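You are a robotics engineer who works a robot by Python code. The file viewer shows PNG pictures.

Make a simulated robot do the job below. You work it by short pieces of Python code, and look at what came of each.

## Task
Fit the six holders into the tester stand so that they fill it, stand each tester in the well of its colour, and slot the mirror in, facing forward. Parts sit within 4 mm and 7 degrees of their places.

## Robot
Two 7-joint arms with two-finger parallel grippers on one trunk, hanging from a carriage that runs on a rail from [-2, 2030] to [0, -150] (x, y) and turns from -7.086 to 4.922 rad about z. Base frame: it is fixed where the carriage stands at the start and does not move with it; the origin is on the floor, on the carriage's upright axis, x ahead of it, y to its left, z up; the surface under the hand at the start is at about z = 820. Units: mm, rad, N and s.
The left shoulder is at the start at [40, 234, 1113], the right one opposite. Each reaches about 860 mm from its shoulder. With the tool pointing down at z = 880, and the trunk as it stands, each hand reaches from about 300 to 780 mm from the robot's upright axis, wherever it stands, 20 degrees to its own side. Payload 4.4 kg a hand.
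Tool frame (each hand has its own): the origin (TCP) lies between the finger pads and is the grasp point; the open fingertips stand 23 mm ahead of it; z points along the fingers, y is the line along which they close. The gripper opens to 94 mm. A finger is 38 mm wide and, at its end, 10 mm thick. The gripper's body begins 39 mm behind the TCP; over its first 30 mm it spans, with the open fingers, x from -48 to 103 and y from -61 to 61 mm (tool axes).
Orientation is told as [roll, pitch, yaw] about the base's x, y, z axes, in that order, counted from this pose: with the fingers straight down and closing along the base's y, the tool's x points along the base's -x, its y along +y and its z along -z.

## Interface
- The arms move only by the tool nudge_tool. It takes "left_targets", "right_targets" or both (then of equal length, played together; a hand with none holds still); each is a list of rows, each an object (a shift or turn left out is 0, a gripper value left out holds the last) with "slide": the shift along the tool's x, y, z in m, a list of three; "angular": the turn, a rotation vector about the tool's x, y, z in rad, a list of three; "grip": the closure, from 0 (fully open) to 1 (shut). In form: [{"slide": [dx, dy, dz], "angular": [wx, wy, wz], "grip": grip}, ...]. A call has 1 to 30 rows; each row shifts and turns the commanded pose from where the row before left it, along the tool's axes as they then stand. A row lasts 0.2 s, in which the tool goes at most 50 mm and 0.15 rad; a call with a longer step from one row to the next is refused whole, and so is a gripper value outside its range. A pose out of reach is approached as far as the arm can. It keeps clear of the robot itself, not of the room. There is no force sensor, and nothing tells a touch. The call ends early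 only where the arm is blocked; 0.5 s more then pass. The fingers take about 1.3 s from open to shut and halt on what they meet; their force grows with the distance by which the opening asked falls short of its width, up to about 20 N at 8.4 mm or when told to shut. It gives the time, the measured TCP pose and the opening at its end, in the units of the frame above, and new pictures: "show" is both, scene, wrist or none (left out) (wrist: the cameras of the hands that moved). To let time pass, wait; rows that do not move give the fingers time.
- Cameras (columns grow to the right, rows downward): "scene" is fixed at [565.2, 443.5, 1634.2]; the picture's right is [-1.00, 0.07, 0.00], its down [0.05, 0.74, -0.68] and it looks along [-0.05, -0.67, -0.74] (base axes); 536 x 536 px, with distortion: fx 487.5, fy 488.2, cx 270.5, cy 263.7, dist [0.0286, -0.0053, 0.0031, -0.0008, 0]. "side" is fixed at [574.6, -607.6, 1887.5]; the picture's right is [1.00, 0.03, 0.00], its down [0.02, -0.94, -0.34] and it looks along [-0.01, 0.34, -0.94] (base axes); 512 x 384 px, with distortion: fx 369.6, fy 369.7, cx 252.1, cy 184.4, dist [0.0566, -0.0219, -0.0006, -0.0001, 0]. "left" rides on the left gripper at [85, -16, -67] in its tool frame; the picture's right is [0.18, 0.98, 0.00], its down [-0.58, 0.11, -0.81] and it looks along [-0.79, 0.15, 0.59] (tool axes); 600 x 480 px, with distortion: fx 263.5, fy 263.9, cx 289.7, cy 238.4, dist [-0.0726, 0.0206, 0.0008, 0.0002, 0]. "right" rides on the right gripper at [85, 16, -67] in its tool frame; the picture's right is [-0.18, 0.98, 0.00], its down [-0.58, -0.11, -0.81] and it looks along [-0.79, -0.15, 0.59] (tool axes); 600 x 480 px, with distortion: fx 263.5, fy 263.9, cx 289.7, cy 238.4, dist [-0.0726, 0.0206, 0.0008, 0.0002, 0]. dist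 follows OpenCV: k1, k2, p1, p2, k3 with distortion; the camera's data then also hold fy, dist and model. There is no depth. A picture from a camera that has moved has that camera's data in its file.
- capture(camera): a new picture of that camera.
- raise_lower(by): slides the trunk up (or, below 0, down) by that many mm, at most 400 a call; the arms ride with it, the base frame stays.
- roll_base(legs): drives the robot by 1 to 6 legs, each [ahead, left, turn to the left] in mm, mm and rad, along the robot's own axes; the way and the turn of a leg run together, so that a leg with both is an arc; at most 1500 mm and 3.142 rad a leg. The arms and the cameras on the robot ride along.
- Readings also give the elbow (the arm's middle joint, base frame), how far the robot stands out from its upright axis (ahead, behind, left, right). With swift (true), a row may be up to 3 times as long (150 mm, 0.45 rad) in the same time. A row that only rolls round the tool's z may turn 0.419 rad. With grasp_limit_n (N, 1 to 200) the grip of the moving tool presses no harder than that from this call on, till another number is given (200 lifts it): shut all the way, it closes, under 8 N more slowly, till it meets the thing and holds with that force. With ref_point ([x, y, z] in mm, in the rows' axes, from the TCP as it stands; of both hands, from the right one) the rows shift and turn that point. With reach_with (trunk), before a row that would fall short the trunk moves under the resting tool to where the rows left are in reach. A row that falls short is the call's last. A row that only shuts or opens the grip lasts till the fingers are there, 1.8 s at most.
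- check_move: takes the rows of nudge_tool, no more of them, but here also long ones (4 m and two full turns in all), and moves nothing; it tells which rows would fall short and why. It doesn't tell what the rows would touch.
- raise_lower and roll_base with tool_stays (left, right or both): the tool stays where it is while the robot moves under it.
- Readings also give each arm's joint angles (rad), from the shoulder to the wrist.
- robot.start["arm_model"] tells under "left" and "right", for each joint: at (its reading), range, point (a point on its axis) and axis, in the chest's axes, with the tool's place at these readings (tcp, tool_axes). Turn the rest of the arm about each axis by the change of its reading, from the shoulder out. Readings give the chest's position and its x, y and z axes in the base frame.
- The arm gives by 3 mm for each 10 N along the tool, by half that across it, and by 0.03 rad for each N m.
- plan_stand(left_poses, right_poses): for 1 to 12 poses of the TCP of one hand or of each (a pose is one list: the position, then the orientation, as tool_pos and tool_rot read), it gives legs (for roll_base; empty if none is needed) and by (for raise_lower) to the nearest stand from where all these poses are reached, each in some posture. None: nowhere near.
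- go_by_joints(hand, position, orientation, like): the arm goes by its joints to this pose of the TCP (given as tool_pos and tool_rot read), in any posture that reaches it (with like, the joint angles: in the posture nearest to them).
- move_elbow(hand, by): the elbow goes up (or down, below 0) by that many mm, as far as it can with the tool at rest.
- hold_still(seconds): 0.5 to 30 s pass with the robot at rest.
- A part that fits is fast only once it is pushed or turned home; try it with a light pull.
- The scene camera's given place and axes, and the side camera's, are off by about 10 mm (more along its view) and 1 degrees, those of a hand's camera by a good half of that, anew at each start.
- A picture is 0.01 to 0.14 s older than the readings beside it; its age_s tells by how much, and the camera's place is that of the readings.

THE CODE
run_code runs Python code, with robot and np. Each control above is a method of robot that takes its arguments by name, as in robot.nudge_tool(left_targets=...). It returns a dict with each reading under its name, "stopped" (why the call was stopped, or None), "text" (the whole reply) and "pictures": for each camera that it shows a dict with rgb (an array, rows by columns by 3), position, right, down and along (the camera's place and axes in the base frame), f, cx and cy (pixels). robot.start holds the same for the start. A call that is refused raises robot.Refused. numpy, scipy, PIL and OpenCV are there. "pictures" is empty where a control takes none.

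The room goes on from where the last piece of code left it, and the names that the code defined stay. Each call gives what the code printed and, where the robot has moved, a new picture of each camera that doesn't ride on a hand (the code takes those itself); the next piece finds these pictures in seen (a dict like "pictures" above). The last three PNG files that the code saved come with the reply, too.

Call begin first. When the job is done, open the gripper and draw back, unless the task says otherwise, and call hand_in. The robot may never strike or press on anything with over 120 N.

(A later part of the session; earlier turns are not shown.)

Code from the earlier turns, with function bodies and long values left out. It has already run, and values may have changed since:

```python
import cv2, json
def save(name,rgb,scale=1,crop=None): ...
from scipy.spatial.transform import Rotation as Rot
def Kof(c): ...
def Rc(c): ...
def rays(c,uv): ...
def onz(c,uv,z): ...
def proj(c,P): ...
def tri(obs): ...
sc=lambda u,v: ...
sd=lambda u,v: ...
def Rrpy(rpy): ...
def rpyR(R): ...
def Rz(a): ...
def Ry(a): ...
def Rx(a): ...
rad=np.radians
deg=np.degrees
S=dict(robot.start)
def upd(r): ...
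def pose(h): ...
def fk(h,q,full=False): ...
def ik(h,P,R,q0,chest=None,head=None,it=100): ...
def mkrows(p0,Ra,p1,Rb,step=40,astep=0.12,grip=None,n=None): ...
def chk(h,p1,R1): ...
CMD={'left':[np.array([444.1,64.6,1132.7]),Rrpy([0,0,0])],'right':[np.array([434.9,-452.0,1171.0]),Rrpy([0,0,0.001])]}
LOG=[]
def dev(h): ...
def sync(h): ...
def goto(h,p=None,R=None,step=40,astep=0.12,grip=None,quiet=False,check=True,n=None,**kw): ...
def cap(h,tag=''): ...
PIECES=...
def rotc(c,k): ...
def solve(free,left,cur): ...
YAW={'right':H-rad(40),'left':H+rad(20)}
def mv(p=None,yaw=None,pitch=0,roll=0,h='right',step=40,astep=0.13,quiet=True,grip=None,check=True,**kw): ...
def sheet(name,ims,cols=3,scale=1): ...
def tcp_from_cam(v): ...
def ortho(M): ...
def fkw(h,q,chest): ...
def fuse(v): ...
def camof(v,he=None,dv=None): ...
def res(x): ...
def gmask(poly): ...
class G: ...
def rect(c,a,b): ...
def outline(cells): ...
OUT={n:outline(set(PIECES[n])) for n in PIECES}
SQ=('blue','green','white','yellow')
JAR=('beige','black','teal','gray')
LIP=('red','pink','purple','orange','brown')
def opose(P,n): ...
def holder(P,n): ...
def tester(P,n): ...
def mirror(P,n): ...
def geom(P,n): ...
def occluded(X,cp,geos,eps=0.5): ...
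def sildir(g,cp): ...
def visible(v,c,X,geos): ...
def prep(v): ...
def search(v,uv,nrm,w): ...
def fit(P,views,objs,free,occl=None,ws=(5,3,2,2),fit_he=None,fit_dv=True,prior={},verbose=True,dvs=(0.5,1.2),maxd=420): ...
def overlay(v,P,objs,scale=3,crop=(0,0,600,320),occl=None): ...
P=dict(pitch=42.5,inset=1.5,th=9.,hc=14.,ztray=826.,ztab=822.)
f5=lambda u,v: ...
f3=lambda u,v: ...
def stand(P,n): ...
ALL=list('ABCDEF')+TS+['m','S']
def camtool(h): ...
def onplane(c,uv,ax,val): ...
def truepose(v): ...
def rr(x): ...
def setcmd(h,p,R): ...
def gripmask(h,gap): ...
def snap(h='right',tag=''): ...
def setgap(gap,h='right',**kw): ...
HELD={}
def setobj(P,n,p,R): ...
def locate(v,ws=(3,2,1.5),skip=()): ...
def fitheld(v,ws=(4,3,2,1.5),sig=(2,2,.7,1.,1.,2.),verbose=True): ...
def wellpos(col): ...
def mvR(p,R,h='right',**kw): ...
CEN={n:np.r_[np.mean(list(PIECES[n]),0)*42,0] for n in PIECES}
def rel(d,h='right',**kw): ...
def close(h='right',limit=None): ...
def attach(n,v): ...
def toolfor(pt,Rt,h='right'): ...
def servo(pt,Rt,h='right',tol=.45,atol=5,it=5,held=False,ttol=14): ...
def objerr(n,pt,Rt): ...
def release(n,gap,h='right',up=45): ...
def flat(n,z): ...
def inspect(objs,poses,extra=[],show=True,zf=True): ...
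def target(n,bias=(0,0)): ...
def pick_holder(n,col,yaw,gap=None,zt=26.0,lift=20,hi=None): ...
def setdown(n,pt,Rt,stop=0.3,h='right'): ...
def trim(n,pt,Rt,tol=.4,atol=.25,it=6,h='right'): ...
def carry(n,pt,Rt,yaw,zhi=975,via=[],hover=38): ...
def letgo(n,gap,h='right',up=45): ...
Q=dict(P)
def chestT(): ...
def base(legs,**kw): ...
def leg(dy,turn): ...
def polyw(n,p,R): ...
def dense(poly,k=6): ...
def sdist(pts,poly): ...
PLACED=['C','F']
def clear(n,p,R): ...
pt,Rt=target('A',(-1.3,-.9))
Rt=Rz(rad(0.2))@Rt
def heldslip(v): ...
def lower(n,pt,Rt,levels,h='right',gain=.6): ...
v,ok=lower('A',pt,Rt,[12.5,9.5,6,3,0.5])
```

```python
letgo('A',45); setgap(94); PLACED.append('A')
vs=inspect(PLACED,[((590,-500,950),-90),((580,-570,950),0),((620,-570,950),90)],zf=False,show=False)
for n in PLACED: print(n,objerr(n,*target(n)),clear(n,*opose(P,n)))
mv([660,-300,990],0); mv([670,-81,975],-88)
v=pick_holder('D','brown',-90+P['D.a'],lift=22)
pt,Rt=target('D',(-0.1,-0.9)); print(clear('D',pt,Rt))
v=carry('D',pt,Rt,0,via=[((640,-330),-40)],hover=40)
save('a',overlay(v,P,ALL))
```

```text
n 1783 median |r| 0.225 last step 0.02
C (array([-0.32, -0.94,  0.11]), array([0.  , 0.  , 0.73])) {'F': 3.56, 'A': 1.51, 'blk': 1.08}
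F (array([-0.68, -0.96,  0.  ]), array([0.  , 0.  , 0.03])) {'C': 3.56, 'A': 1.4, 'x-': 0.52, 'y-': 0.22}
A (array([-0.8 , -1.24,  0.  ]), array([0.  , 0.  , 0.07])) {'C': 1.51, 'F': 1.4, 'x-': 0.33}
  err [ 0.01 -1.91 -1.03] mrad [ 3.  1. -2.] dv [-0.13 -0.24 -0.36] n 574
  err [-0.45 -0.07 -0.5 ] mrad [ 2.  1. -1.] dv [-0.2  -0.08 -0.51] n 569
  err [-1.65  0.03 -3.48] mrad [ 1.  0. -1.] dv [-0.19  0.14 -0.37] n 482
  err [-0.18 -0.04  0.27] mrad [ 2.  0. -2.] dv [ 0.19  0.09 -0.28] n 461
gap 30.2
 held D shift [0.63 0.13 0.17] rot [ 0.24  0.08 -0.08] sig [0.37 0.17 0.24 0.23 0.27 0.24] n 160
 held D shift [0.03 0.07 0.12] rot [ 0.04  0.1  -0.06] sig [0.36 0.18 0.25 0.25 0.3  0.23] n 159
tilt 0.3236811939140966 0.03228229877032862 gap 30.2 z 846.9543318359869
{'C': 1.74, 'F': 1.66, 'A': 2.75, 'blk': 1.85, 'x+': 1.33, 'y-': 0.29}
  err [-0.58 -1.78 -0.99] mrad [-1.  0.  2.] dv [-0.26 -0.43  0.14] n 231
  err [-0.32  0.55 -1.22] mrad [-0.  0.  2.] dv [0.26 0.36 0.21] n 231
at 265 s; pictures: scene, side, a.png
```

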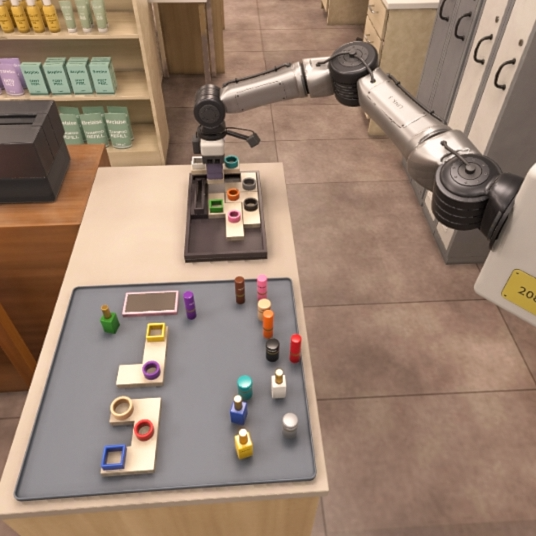

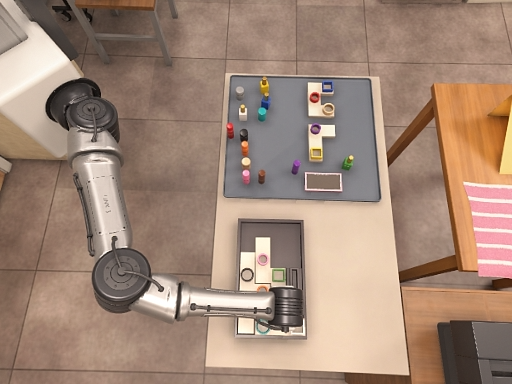

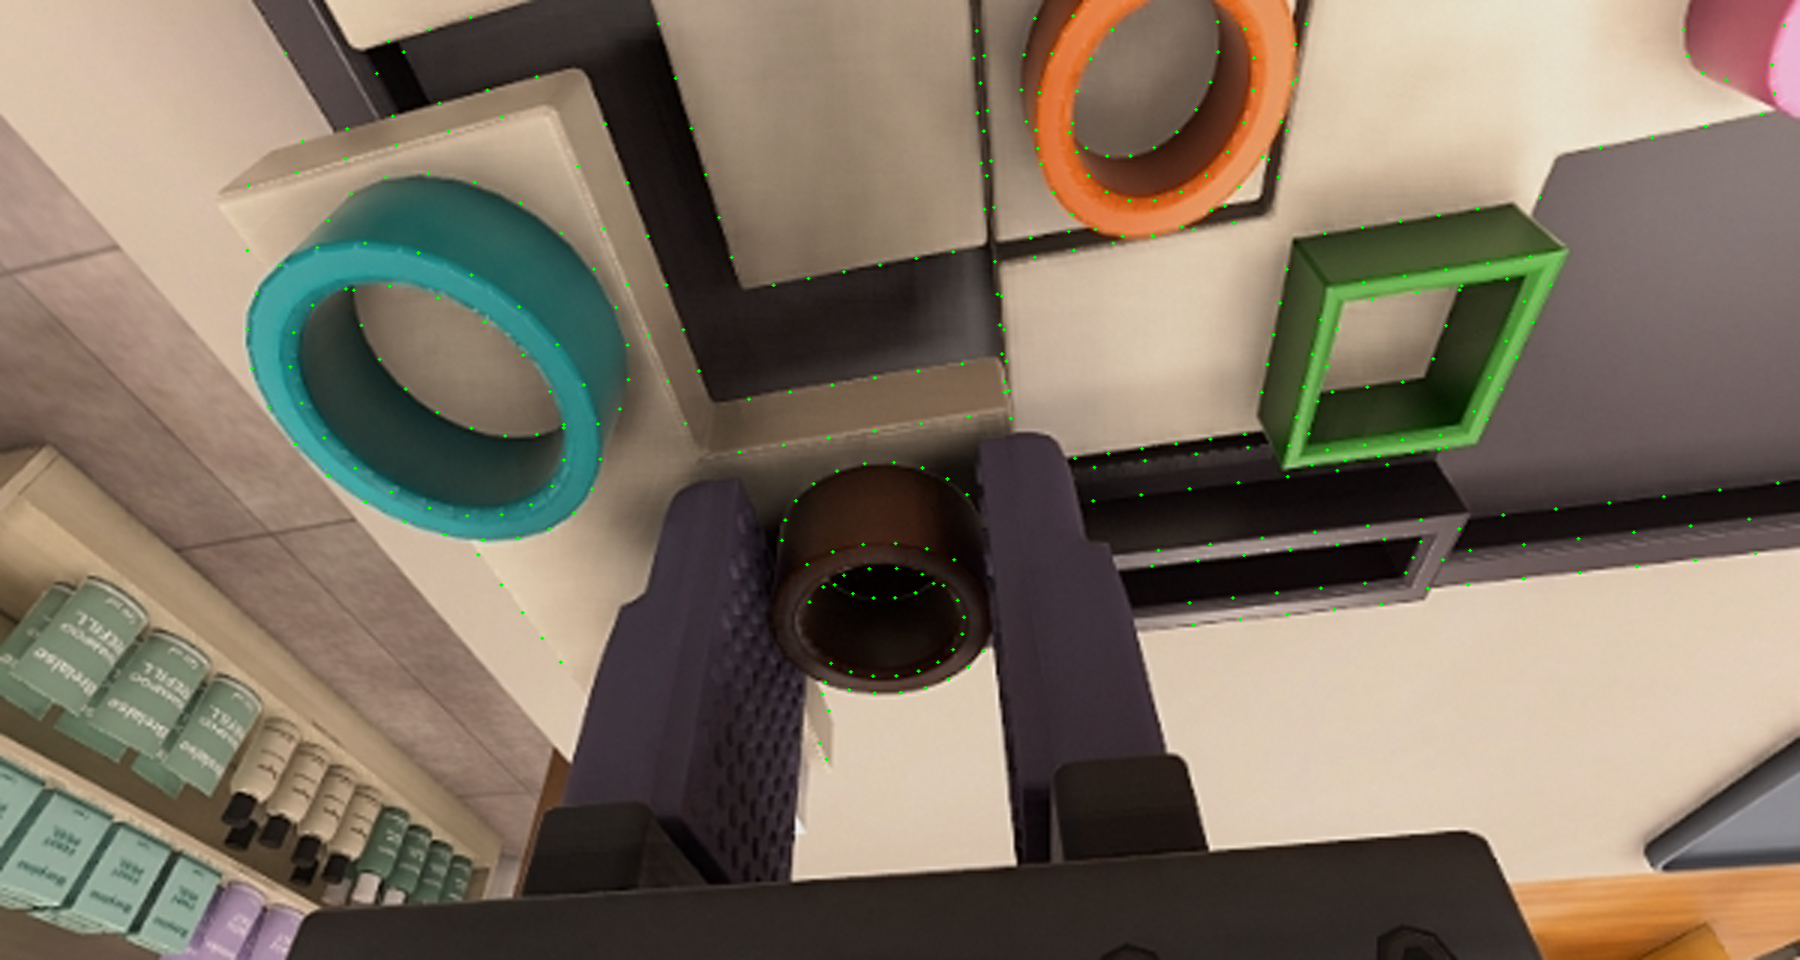

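```python
v,ok=lower('D',pt,Rt,[33,27,20])
if ok:
    v=servo(pt+[0,0,17],Rt,held=True,tol=.6,it=3,atol=4,ttol=10); print(clear('D',*opose(P,'D')))
    v,ok=lower('D',pt,Rt,[13,9.5,6,3,0.5])
save('a',overlay(v,P,ALL))
```

```text
z 33 err [-0.5   0.69 33.12] [-0.01  0.   -0.12] dev [-0.3   2.34  1.67] {'C': 1.01, 'F': 0.84, 'A': 2.08, 'blk': 2.0, 'x+': 1.81, 'y-': 0.85}
  z 27 err [ 0.98 -0.19 27.48] [ 0.02 -0.03 -0.1 ] dev [0.2  1.75 2.39] {'C': 1.91, 'F': 1.75, 'A': 3.77, 'blk': 0.79, 'x+': 0.34, 'y-': -0.01}
  z 20 err [ 0.41 -0.06 20.26] [-0.01  0.04 -0.13] dev [0.59 1.65 1.67] {'C': 1.76, 'F': 1.58, 'A': 3.22, 'blk': 1.33, 'x+': 0.91, 'y-': 0.09}
  err [-0.4   0.02 -3.33] mrad [-1. -1.  2.] dv [ 0.29 -0.1   0.26] n 235
  err [ 0.52 -0.39  0.26] mrad [-1.  0.  1.] dv [-0.23 -0.3   0.08] n 235
right at [ 638.3 -585.   889.3] yaw 0.9 dev [2.7  1.23 3.61] rot dev [ 1. -1. -3.] gap 30.2 q [ 1.27  2.05 -1.69  1.32  1.81 -1.23 -0.03] chest z 1111.3
  err [-0.9   0.86 -0.76] mrad [-1.  0.  2.] dv [-0.25 -0.   -0.45] n 232
right at [ 638.4 -584.8  889.2] yaw 0.9 dev [3.48 0.78 4.08] rot dev [ 1. -1. -3.] gap 30.2 q [ 1.27  2.05 -1.69  1.32  1.81 -1.23 -0.03] chest z 1111.3
  err [-1.03  0.63 -0.62] mrad [-1.  0.  2.] dv [-0.21  0.08 -0.46] n 231
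{'C': 2.35, 'F': 2.18, 'A': 4.03, 'blk': 0.73, 'x+': 0.29, 'y-': -0.47}
  z 13 err [-1.06  0.14 12.64] [ 0.06  0.01 -0.08] dev [1.3 0.2 3.5] {'C': 1.56, 'F': 1.17, 'A': 1.85, 'blk': 2.53, 'x+': 2.38, 'y-': 0.35}
right at [ 636.9 -584.2  880.9] yaw 0.9 dev [1.96 1.   3.54] rot dev [ 1. -1. -3.] gap 30.2 q [ 1.28  2.04 -1.72  1.32  1.82 -1.21 -0.03] chest z 1111.3
  z 9.5 err [-0.15  0.52  8.86] [ 0.02  0.01 -0.1 ] dev [1.96 1.   3.54] {'C': 1.18, 'F': 1.02, 'A': 2.46, 'blk': 1.9, 'x+': 1.46, 'y-': 0.7}
  z 6 err [-0.49  0.68  6.42] [ 0.04  0.04 -0.09] dev [0.36 2.11 3.3 ] {'C': 1.02, 'F': 0.87, 'A': 2.07, 'blk': 2.0, 'x+': 1.8, 'y-': 0.88}
  z 3 err [-0.39  0.74  2.54] [ 0.01 -0.04 -0.09] dev [0.27 2.12 3.22] {'C': 0.97, 'F': 0.82, 'A': 2.15, 'blk': 1.94, 'x+': 1.7, 'y-': 0.93}
right at [ 635.5 -584.2  872.6] yaw 0.9 dev [0.03 2.17 3.56] rot dev [ 3. -1. -3.] gap 30.2 q [ 1.28  2.04 -1.74  1.32  1.82 -1.19 -0.04] chest z 1111.3
  z 0.5 err [-0.51  0.3   0.96] [ 0.11  0.   -0.08] dev [0.03 2.17 3.56] {'C': 1.41, 'F': 1.27, 'A': 2.21, 'blk': 2.29, 'x+': 1.83, 'y-': 0.51}
at 272 s; pictures: scene, side, a.png
```

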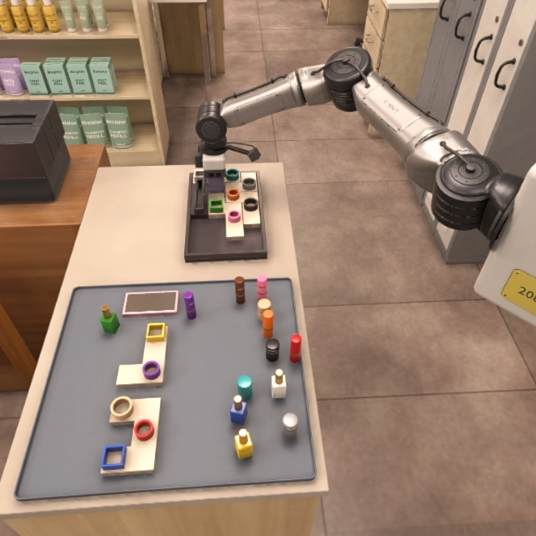

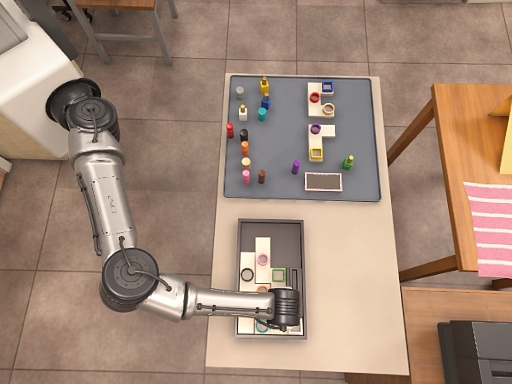

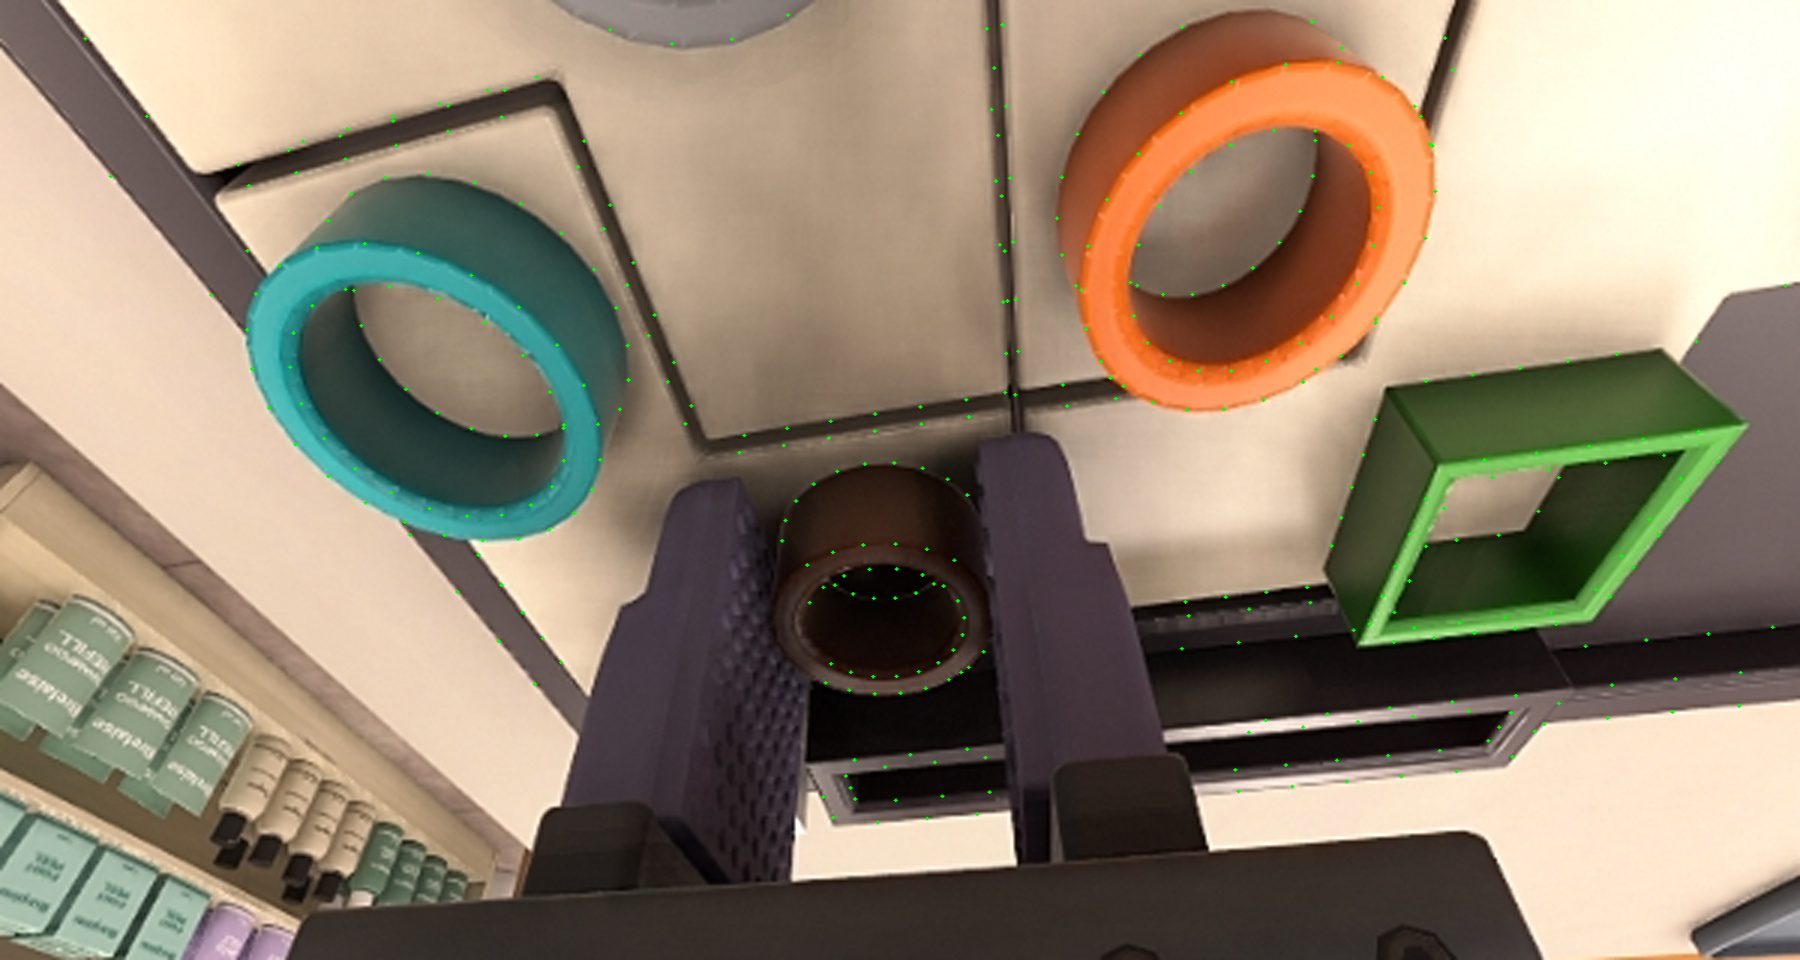

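```python
letgo('D',40); setgap(94); PLACED.append('D')
vs=inspect(PLACED,[((620,-540,950),-90),((620,-470,950),90),((590,-440,950),0)],zf=False,show=False)
for n in PLACED: print(n,objerr(n,*target(n)),clear(n,*opose(P,n)))
mv([660,-250,990],70); mv([747,65,965],180)
v=pick_holder('B','red',180+P['B.a'],lift=22)
pt,Rt=target('B',(-1.0,0.4)); print(clear('B',pt,Rt))
v=carry('B',pt,Rt,90,zhi=965,via=[((650,-300),100)],hover=36)
save('a',overlay(v,P,ALL))
```

```text
right at [ 621.3 -467.5  954. ] yaw 90.0 dev [1.3 2.5 4. ] rot dev [-1. -3.  6.] gap 93.3 q [ 1.27  2.1  -1.46  1.72  1.7  -1.4  -1.21] chest z 1114.9
n 1716 median |r| 0.229 last step 0.02
C (array([-0.28, -0.89,  0.11]), array([0.  , 0.  , 0.71])) {'F': 3.78, 'A': 1.59, 'D': 1.91, 'blk': 1.06}
F (array([-0.93, -0.9 ,  0.  ]), array([0.  , 0.  , 0.05])) {'C': 3.78, 'A': 1.25, 'D': 1.88, 'x-': 0.27, 'y-': 0.27}
A (array([-0.79, -1.26,  0.  ]), array([ 0.  ,  0.  , -0.05])) {'C': 1.59, 'F': 1.25, 'D': 2.45, 'x-': 0.39}
D (array([-0.49, -1.01,  0.  ]), array([0.  , 0.  , 0.06])) {'C': 1.91, 'F': 1.88, 'A': 2.45, 'blk': 2.26, 'x+': 1.7, 'y-': 0.12}
right at [ 662.  -250.   993.7] yaw 70.0 dev [2.  0.  3.7] rot dev [-3. -2.  1.] gap 93.3 q [ 1.15  1.71 -1.07  1.84  1.64 -1.63 -0.32] chest z 1111.8
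  err [-1.62 -0.44 -1.92] mrad [5. 2. 3.] dv [0.21 0.15 0.34] n 348
  err [-0.06 -0.06  0.05] mrad [-3.  3.  3.] dv [ 0.65 -0.   -0.09] n 337
  err [ 0.31 -0.34 -1.7 ] mrad [-3.  3.  3.] dv [0.09 0.25 0.31] n 293
  err [ 0.16 -0.45 -1.13] mrad [-3.  3.  4.] dv [ 0.51 -0.09  0.05] n 294
gap 30.4
 held B shift [-0.43  0.14 -0.04] rot [ 0.05  0.11 -0.1 ] sig [0.16 0.1  0.17 0.18 0.2  0.1 ] n 226
right at [748.1  67.3 887. ] yaw 180.2 dev [2.1  2.68 2.63] rot dev [-0. -5. -5.] gap 30.4 q [ 1.27  0.82 -1.21  1.15  1.33 -1.61 -2.09] chest z 1110.2
 held B shift [-0.07  0.03  0.01] rot [ 0.03  0.1  -0.03] sig [0.17 0.1  0.18 0.19 0.22 0.1 ] n 226
tilt 0.07500637366089362 0.19940368670651923 gap 30.4 z 846.8525903753327
{'C': 1.33, 'A': 3.32, 'x-': 0.23, 'y+': 0.79}
right at [ 591.2 -370.9  968.6] yaw 90.6 dev [0.04 2.16 3.6 ] rot dev [ 4. -2.  5.] gap 30.4 q [ 1.15  2.09 -1.31  1.99  1.71 -1.38 -0.91] chest z 1114.2
  err [ 0.14 -2.38 -2.12] mrad [-0. -1.  4.] dv [ 0.48 -0.04 -0.2 ] n 84
  err [-0.18  0.71 -0.39] mrad [-0. -1.  4.] dv [0.26 0.2  0.11] n 87
at 308 s; pictures: scene, side, a.png
```

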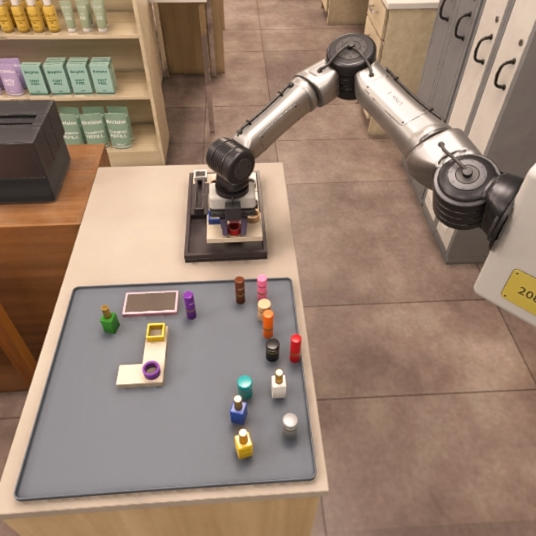

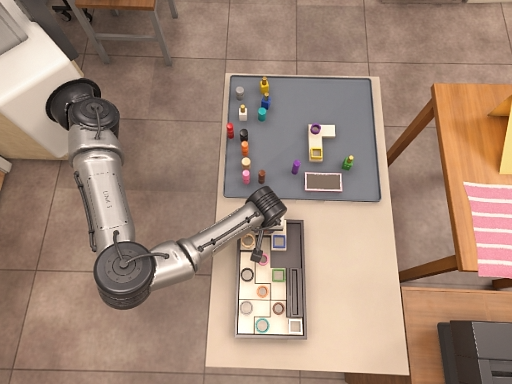

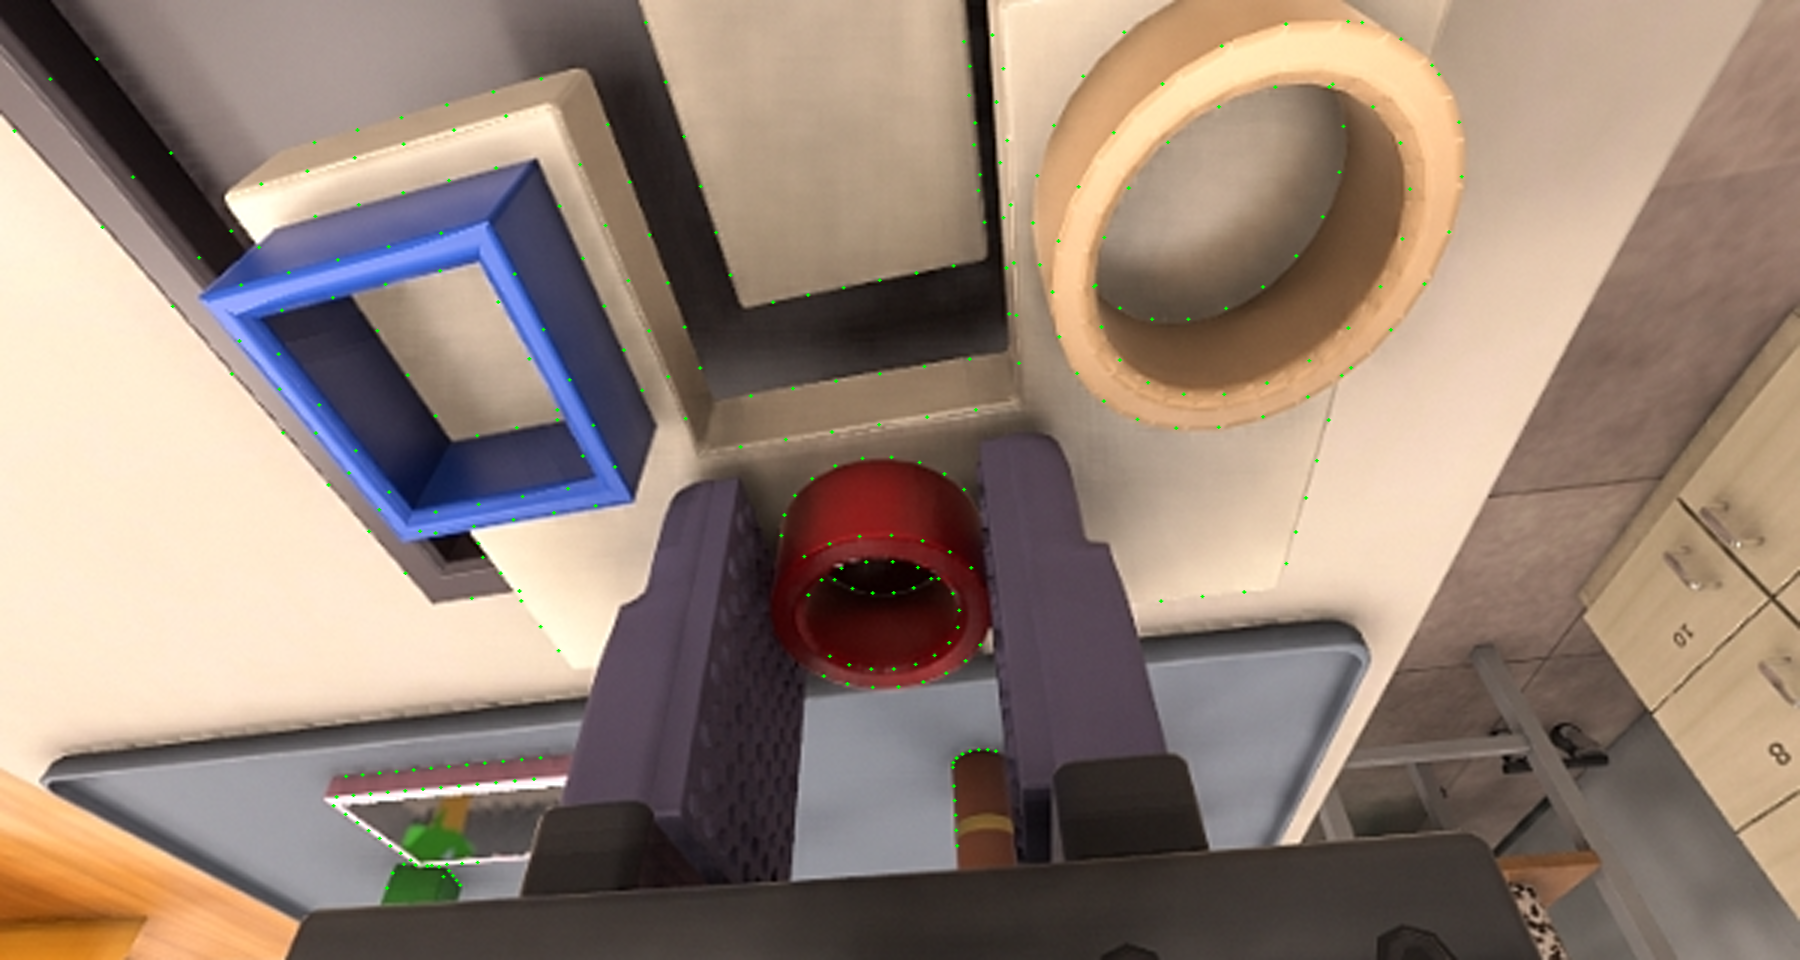

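```python
def anchor(h='right',k=14):
    L=[l for l in LOG if l[0]==h][-k:]; d=np.median([l[3] for l in L],0); CMD[h][0]=CMD[h][0]+d; LOG.clear(); print('anchor',d)
anchor(k=18)
pt,Rt=target('B',(-1.0,0.2))
rel([0,-.5,-18],step=7)
v=servo(pt+[0,0,16],Rt,held=True,tol=.55,it=4,atol=4,ttol=10); print(clear('B',*opose(P,'B')))
v,ok=lower('B',pt,Rt,[12.5,9.5,6,3,0.5])
save('a',overlay(v,P,ALL))
```

```text
anchor [0.93 1.11 2.63]
  err [-1.29  0.54 -2.15] mrad [ 1. -1. -6.] dv [-0.25  0.3  -0.22] n 87
  err [-0.05  0.59 -1.15] mrad [-0. -1.  4.] dv [0.26 0.4  0.08] n 89
  err [ 0.37 -0.15  0.47] mrad [ 0. -2.  3.] dv [ 0.23 -0.06 -0.16] n 90
{'C': 1.1, 'A': 3.38, 'x-': -0.26, 'y+': 0.66}
  z 12.5 err [-0.23  0.14 12.91] [ 0.03  0.07 -0.2 ] dev [ 0.39  0.15 -0.71] {'C': 1.2, 'A': 3.38, 'x-': -0.15, 'y+': 0.63}
  z 9.5 err [ 0.47  0.52 10.01] [-0.    0.08 -0.13] dev [-0.11  1.05  1.5 ] {'C': 0.88, 'A': 3.73, 'x-': 0.6, 'y+': 0.33}
  z 6 err [0.59 0.25 5.04] [-0.03  0.04 -0.14] dev [0.57 0.97 0.42] {'C': 0.75, 'A': 3.46, 'x-': 0.72, 'y+': 0.59}
  z 3 err [0.34 0.24 3.44] [ 0.02  0.02 -0.21] dev [1.73 0.87 0.26] {'C': 1.02, 'A': 3.47, 'x-': 0.41, 'y+': 0.52}
  z 0.5 err [ 0.15 -0.64  0.3 ] [-0.04  0.02 -0.19] dev [0.83 0.37 0.1 ] {'C': 1.2, 'A': 2.59, 'x-': 0.23, 'y+': 1.43}
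at 314 s; pictures: scene, side, a.png
```

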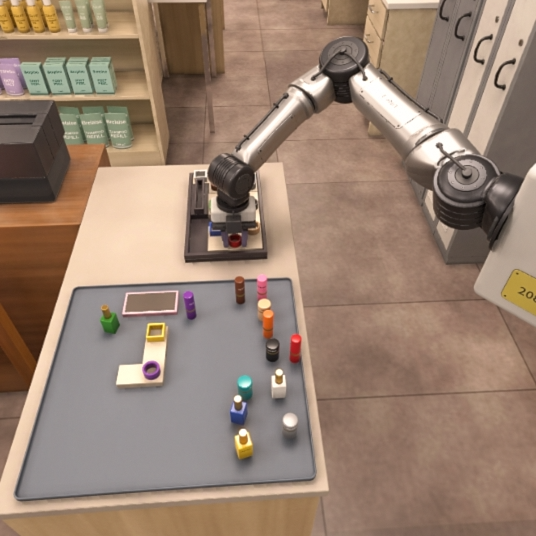

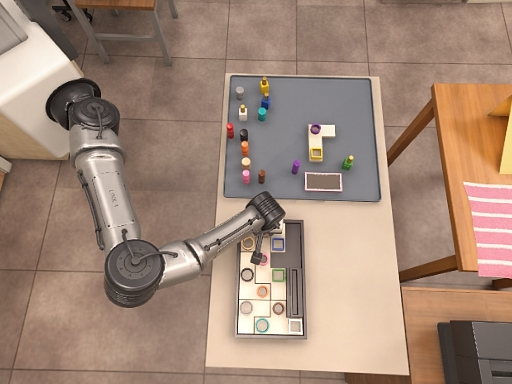

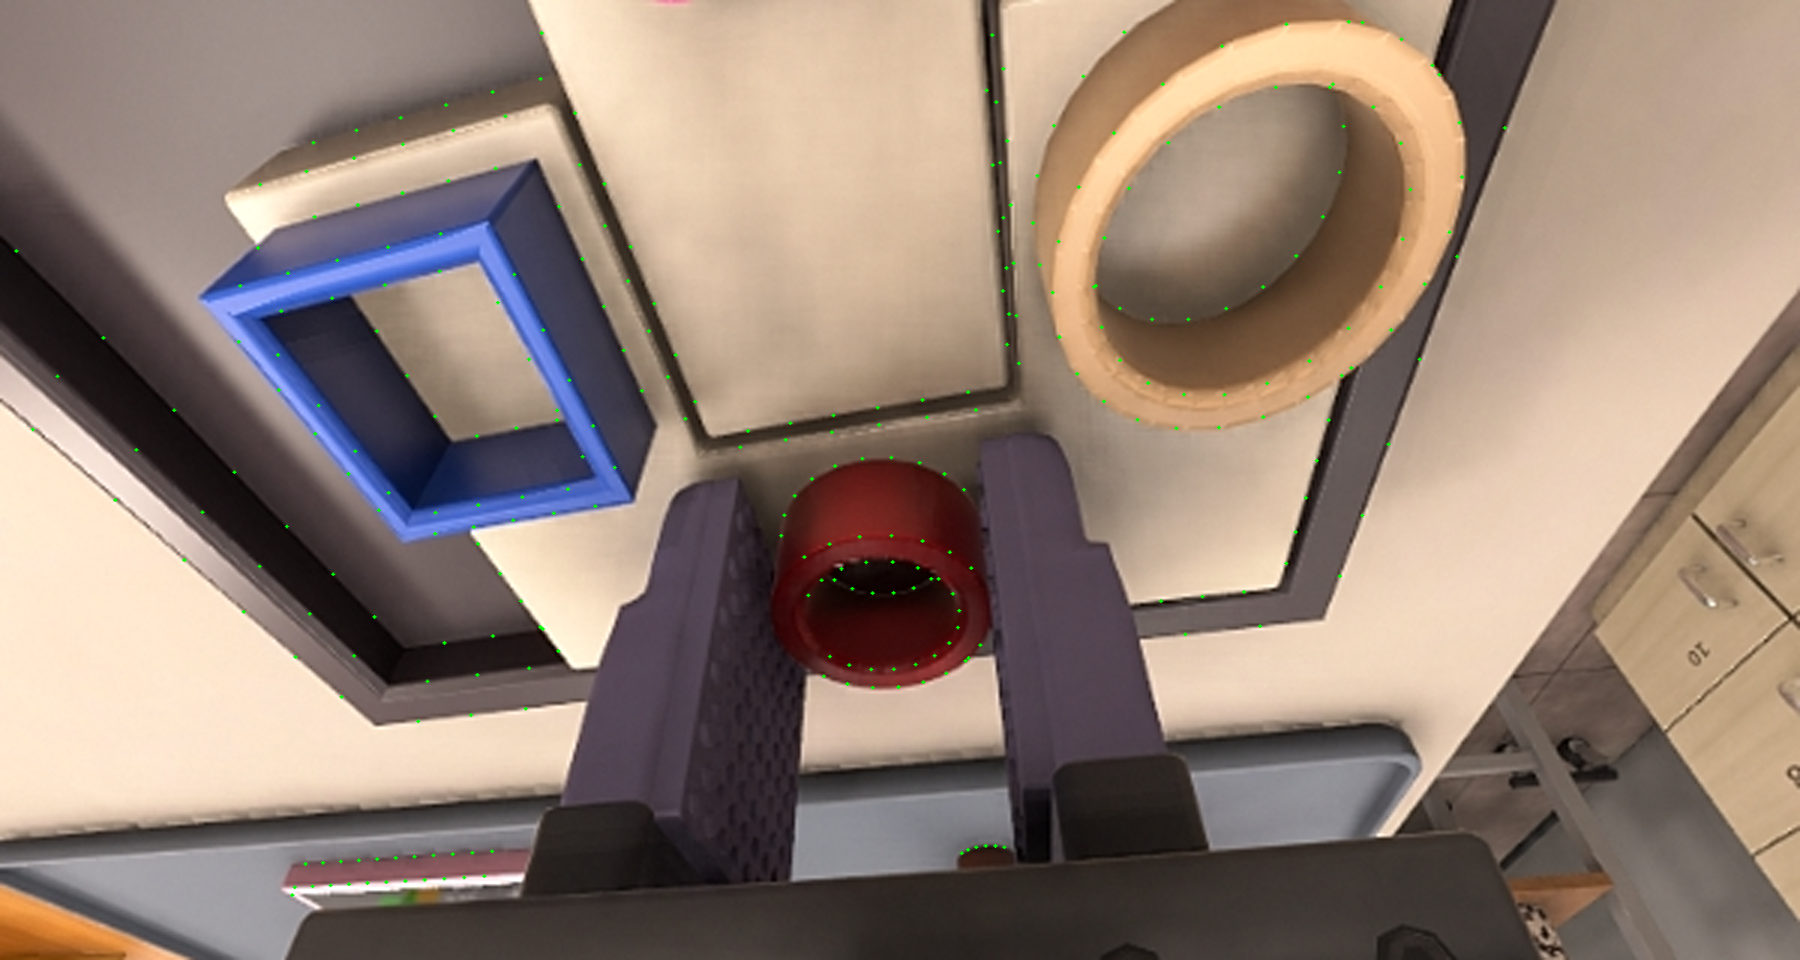

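```python
rel([0,0.9,0]); v=snap(); locate(v); print(objerr('B',*target('B')))
letgo('B',40); setgap(94); PLACED.append('B')
vs=inspect(PLACED,[((640,-420,950),-90),((640,-450,950),90),((610,-420,950),0)],zf=False,show=False)
for n in PLACED: print(n,objerr(n,*target(n)),clear(n,*opose(P,n)))
mv([700,-250,980],50); mv([748,-48,965],90)
v=pick_holder('E','purple',90+P['E.a'],lift=22)
pt,Rt=target('E',(0.2,0.0)); print(clear('E',pt,Rt))
v=carry('E',pt,Rt,-90,zhi=965,via=[((720,-330),-40)],hover=40)
save('a',overlay(v,P,ALL))
```

```text
(array([-1.21,  0.08,  0.4 ]), array([-0.06, -0.02, -0.23]))
n 2353 median |r| 0.257 last step 0.04
C (array([-0.17, -0.72,  0.11]), array([0.  , 0.  , 0.51])) {'F': 3.61, 'A': 1.81, 'D': 2.13, 'B': 1.13, 'blk': 1.22}
F (array([-0.93, -0.73,  0.  ]), array([ 0.  ,  0.  , -0.08])) {'C': 3.61, 'A': 1.26, 'D': 2.02, 'x-': 0.23, 'y-': 0.46}
A (array([-0.84, -1.14,  0.  ]), array([ 0.  ,  0.  , -0.09])) {'C': 1.81, 'F': 1.26, 'D': 2.63, 'B': 3.08, 'x-': 0.3}
D (array([-0.42, -1.06,  0.  ]), array([0.  , 0.  , 0.11])) {'C': 2.13, 'F': 2.02, 'A': 2.63, 'blk': 2.21, 'x+': 1.61, 'y-': 0.01}
B (array([-0.44,  0.62,  0.  ]), array([0.  , 0.  , 0.31])) {'C': 1.13, 'A': 3.08, 'x-': 0.6, 'y+': 0.23}
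  err [-0.69  0.3  -0.19] mrad [ 3. -2.  6.] dv [0.02 0.14 0.08] n 225
  err [-1.12  0.01 -2.57] mrad [ 4. -2.  6.] dv [ 0.18  0.49 -0.07] n 186
  err [-0.46  0.03  0.45] mrad [-5. -2. -3.] dv [ 0.44 -0.1   0.21] n 179
gap 30.3
 held E shift [-0.61  0.35  0.02] rot [-0.04  0.05 -0.65] sig [0.27 0.18 0.27 0.21 0.31 0.27] n 81
 held E shift [-0.08  0.01  0.02] rot [ 0.02  0.09 -0.06] sig [0.26 0.17 0.28 0.23 0.4  0.26] n 80
tilt -0.02916905558262763 0.17067895827555243 gap 30.3 z 847.1332035135187
{'C': 2.01, 'B': 2.09, 'blk': 1.75, 'x+': 1.03, 'y+': 1.19}
  err [-1.07  0.51 -0.9 ] mrad [3. 1. 3.] dv [-0.27  0.27 -0.24] n 429
at 352 s; pictures: scene, side, a.png
```

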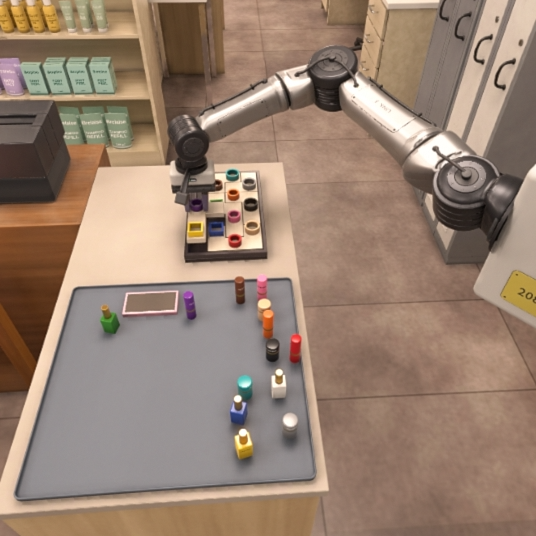

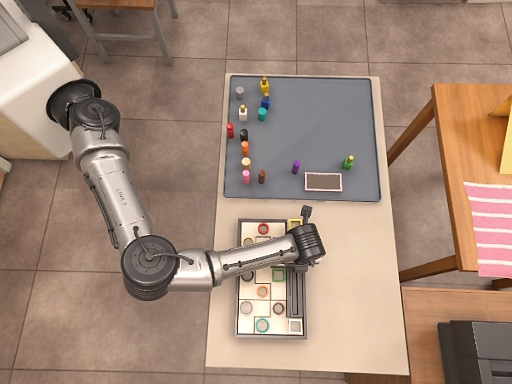

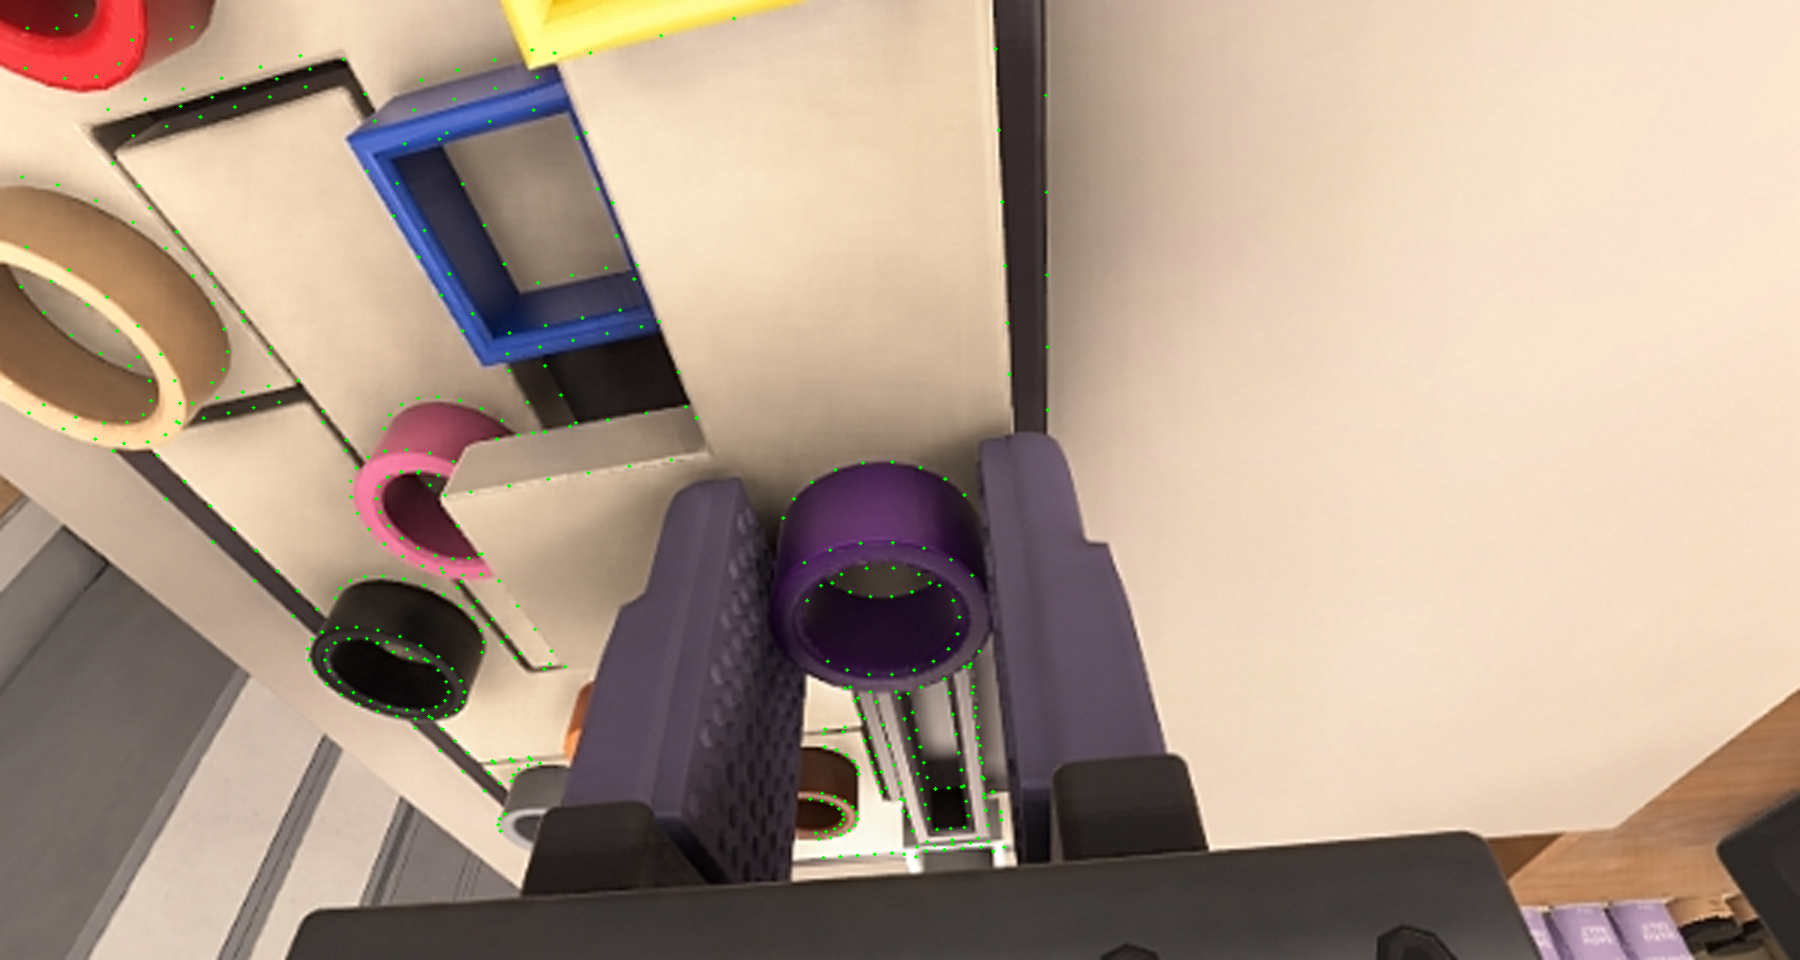

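```python
def holder(P,n):
    g=G(); pt=P['pitch']; o,ins=OUT[n]; pts=o*pt+ins*P['inset']; th=P['th']; hc=th+P['hc']
    ns=[int(round(np.linalg.norm(o[i]-o[(i+1)%len(o)])))*6 for i in range(len(o))]
    pw=0.08 if n in PLACED else 1
    g.poly(pts,th,ns,pw); g.poly(pts,0,ns,0.4*pw*pw)
    hw=pt/2-P['inset']
    for c,col in PIECES[n].items():
        cc=np.array(c)*pt
        g.sol.append(('b',cc,(hw,hw),0,th,None))
        for d in((1,0),(0,1)):
            if (c[0]+d[0],c[1]+d[1]) in PIECES[n]: g.sol.append(('b',cc+np.array(d)*pt/2,(hw,hw),0,th,None))
        if col:
            ro,ri=P[col+'.ro'],P[col+'.ri']
            if col in SQ:
                g.poly(rect(cc,ro,ro),hc,7); g.poly(rect(cc,ro,ro),th,7); g.poly(rect(cc,ri,ri),hc-1.5,5,.5); g.poly(rect(cc,ri,ri),th,5,.7); g.sol.append(('b',cc,(ro,ro),th,hc,(ri,ri)))
            else:
                g.circ(cc,ro,hc,32); g.circ(cc,ro,th,32); g.circ(cc,ri,hc-1.5,24,.5); g.circ(cc,ri,th,24,.7); g.sil(cc,ro,th,hc,3); g.sol.append(('c',cc,ro,th,hc,ri))
    return g.done(*opose(P,n))
for c_ in SQ: P[c_+'.ri']=13.0; P[c_+'.ro']=16.25
for c_ in JAR: P[c_+'.ri']=14.0; P[c_+'.ro']=17.75
for c_ in LIP: P[c_+'.ri']=11.0; P[c_+'.ro']=15.2
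vh=v
Q=dict(P); ks=[n+k for n in PLACED for k in('.x','.y','.a','.z')]
fit(Q,vs,PLACED+['S'],ks,occl=PLACED+['S'],ws=(5,4,3,2,1.5),maxd=300)
P0_=dict(P); P.update({k:Q[k] for k in ks})
for n in PLACED: print(n,objerr(n,*target(n)),clear(n,*opose(P,n)))
locate(vh,ws=(5,4,3,2,1.5)); print(vh['dv'],objerr('E',pt,Rt))
save('a',overlay(vh,P,ALL)); save('b',overlay(vs[0],P,PLACED+['S'],3)); save('c',overlay(vs[2],P,PLACED+['S'],3))
```

```text
n 2666 median |r| 0.229 last step 0.04
C (array([-0.15, -0.63,  0.4 ]), array([0. , 0. , 0.5])) {'F': 3.16, 'A': 1.58, 'D': 1.7, 'B': 1.18, 'blk': 1.22}
F (array([-0.59, -0.03,  0.71]), array([0.  , 0.  , 0.39])) {'C': 3.16, 'A': 0.59, 'D': 1.5, 'x-': 0.41, 'y-': 0.93}
A (array([-0.78, -0.85,  0.48]), array([0.  , 0.  , 0.04])) {'C': 1.58, 'F': 0.59, 'D': 2.4, 'B': 2.77, 'x-': 0.39}
D (array([-0.49, -0.57,  0.41]), array([0.  , 0.  , 0.08])) {'C': 1.7, 'F': 1.5, 'A': 2.4, 'blk': 2.23, 'x+': 1.69, 'y-': 0.55}
B (array([-0.45,  0.6 ,  0.5 ]), array([0.  , 0.  , 0.36])) {'C': 1.18, 'A': 2.77, 'x-': 0.56, 'y+': 0.19}
[-0.3   1.29  0.05  0.53 -0.03 -0.45] (array([ 1.06,  0.52, 41.19]), array([-0.18, -0.09, -0.23]))
at 352 s; pictures: a.png, b.png, c.png
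```

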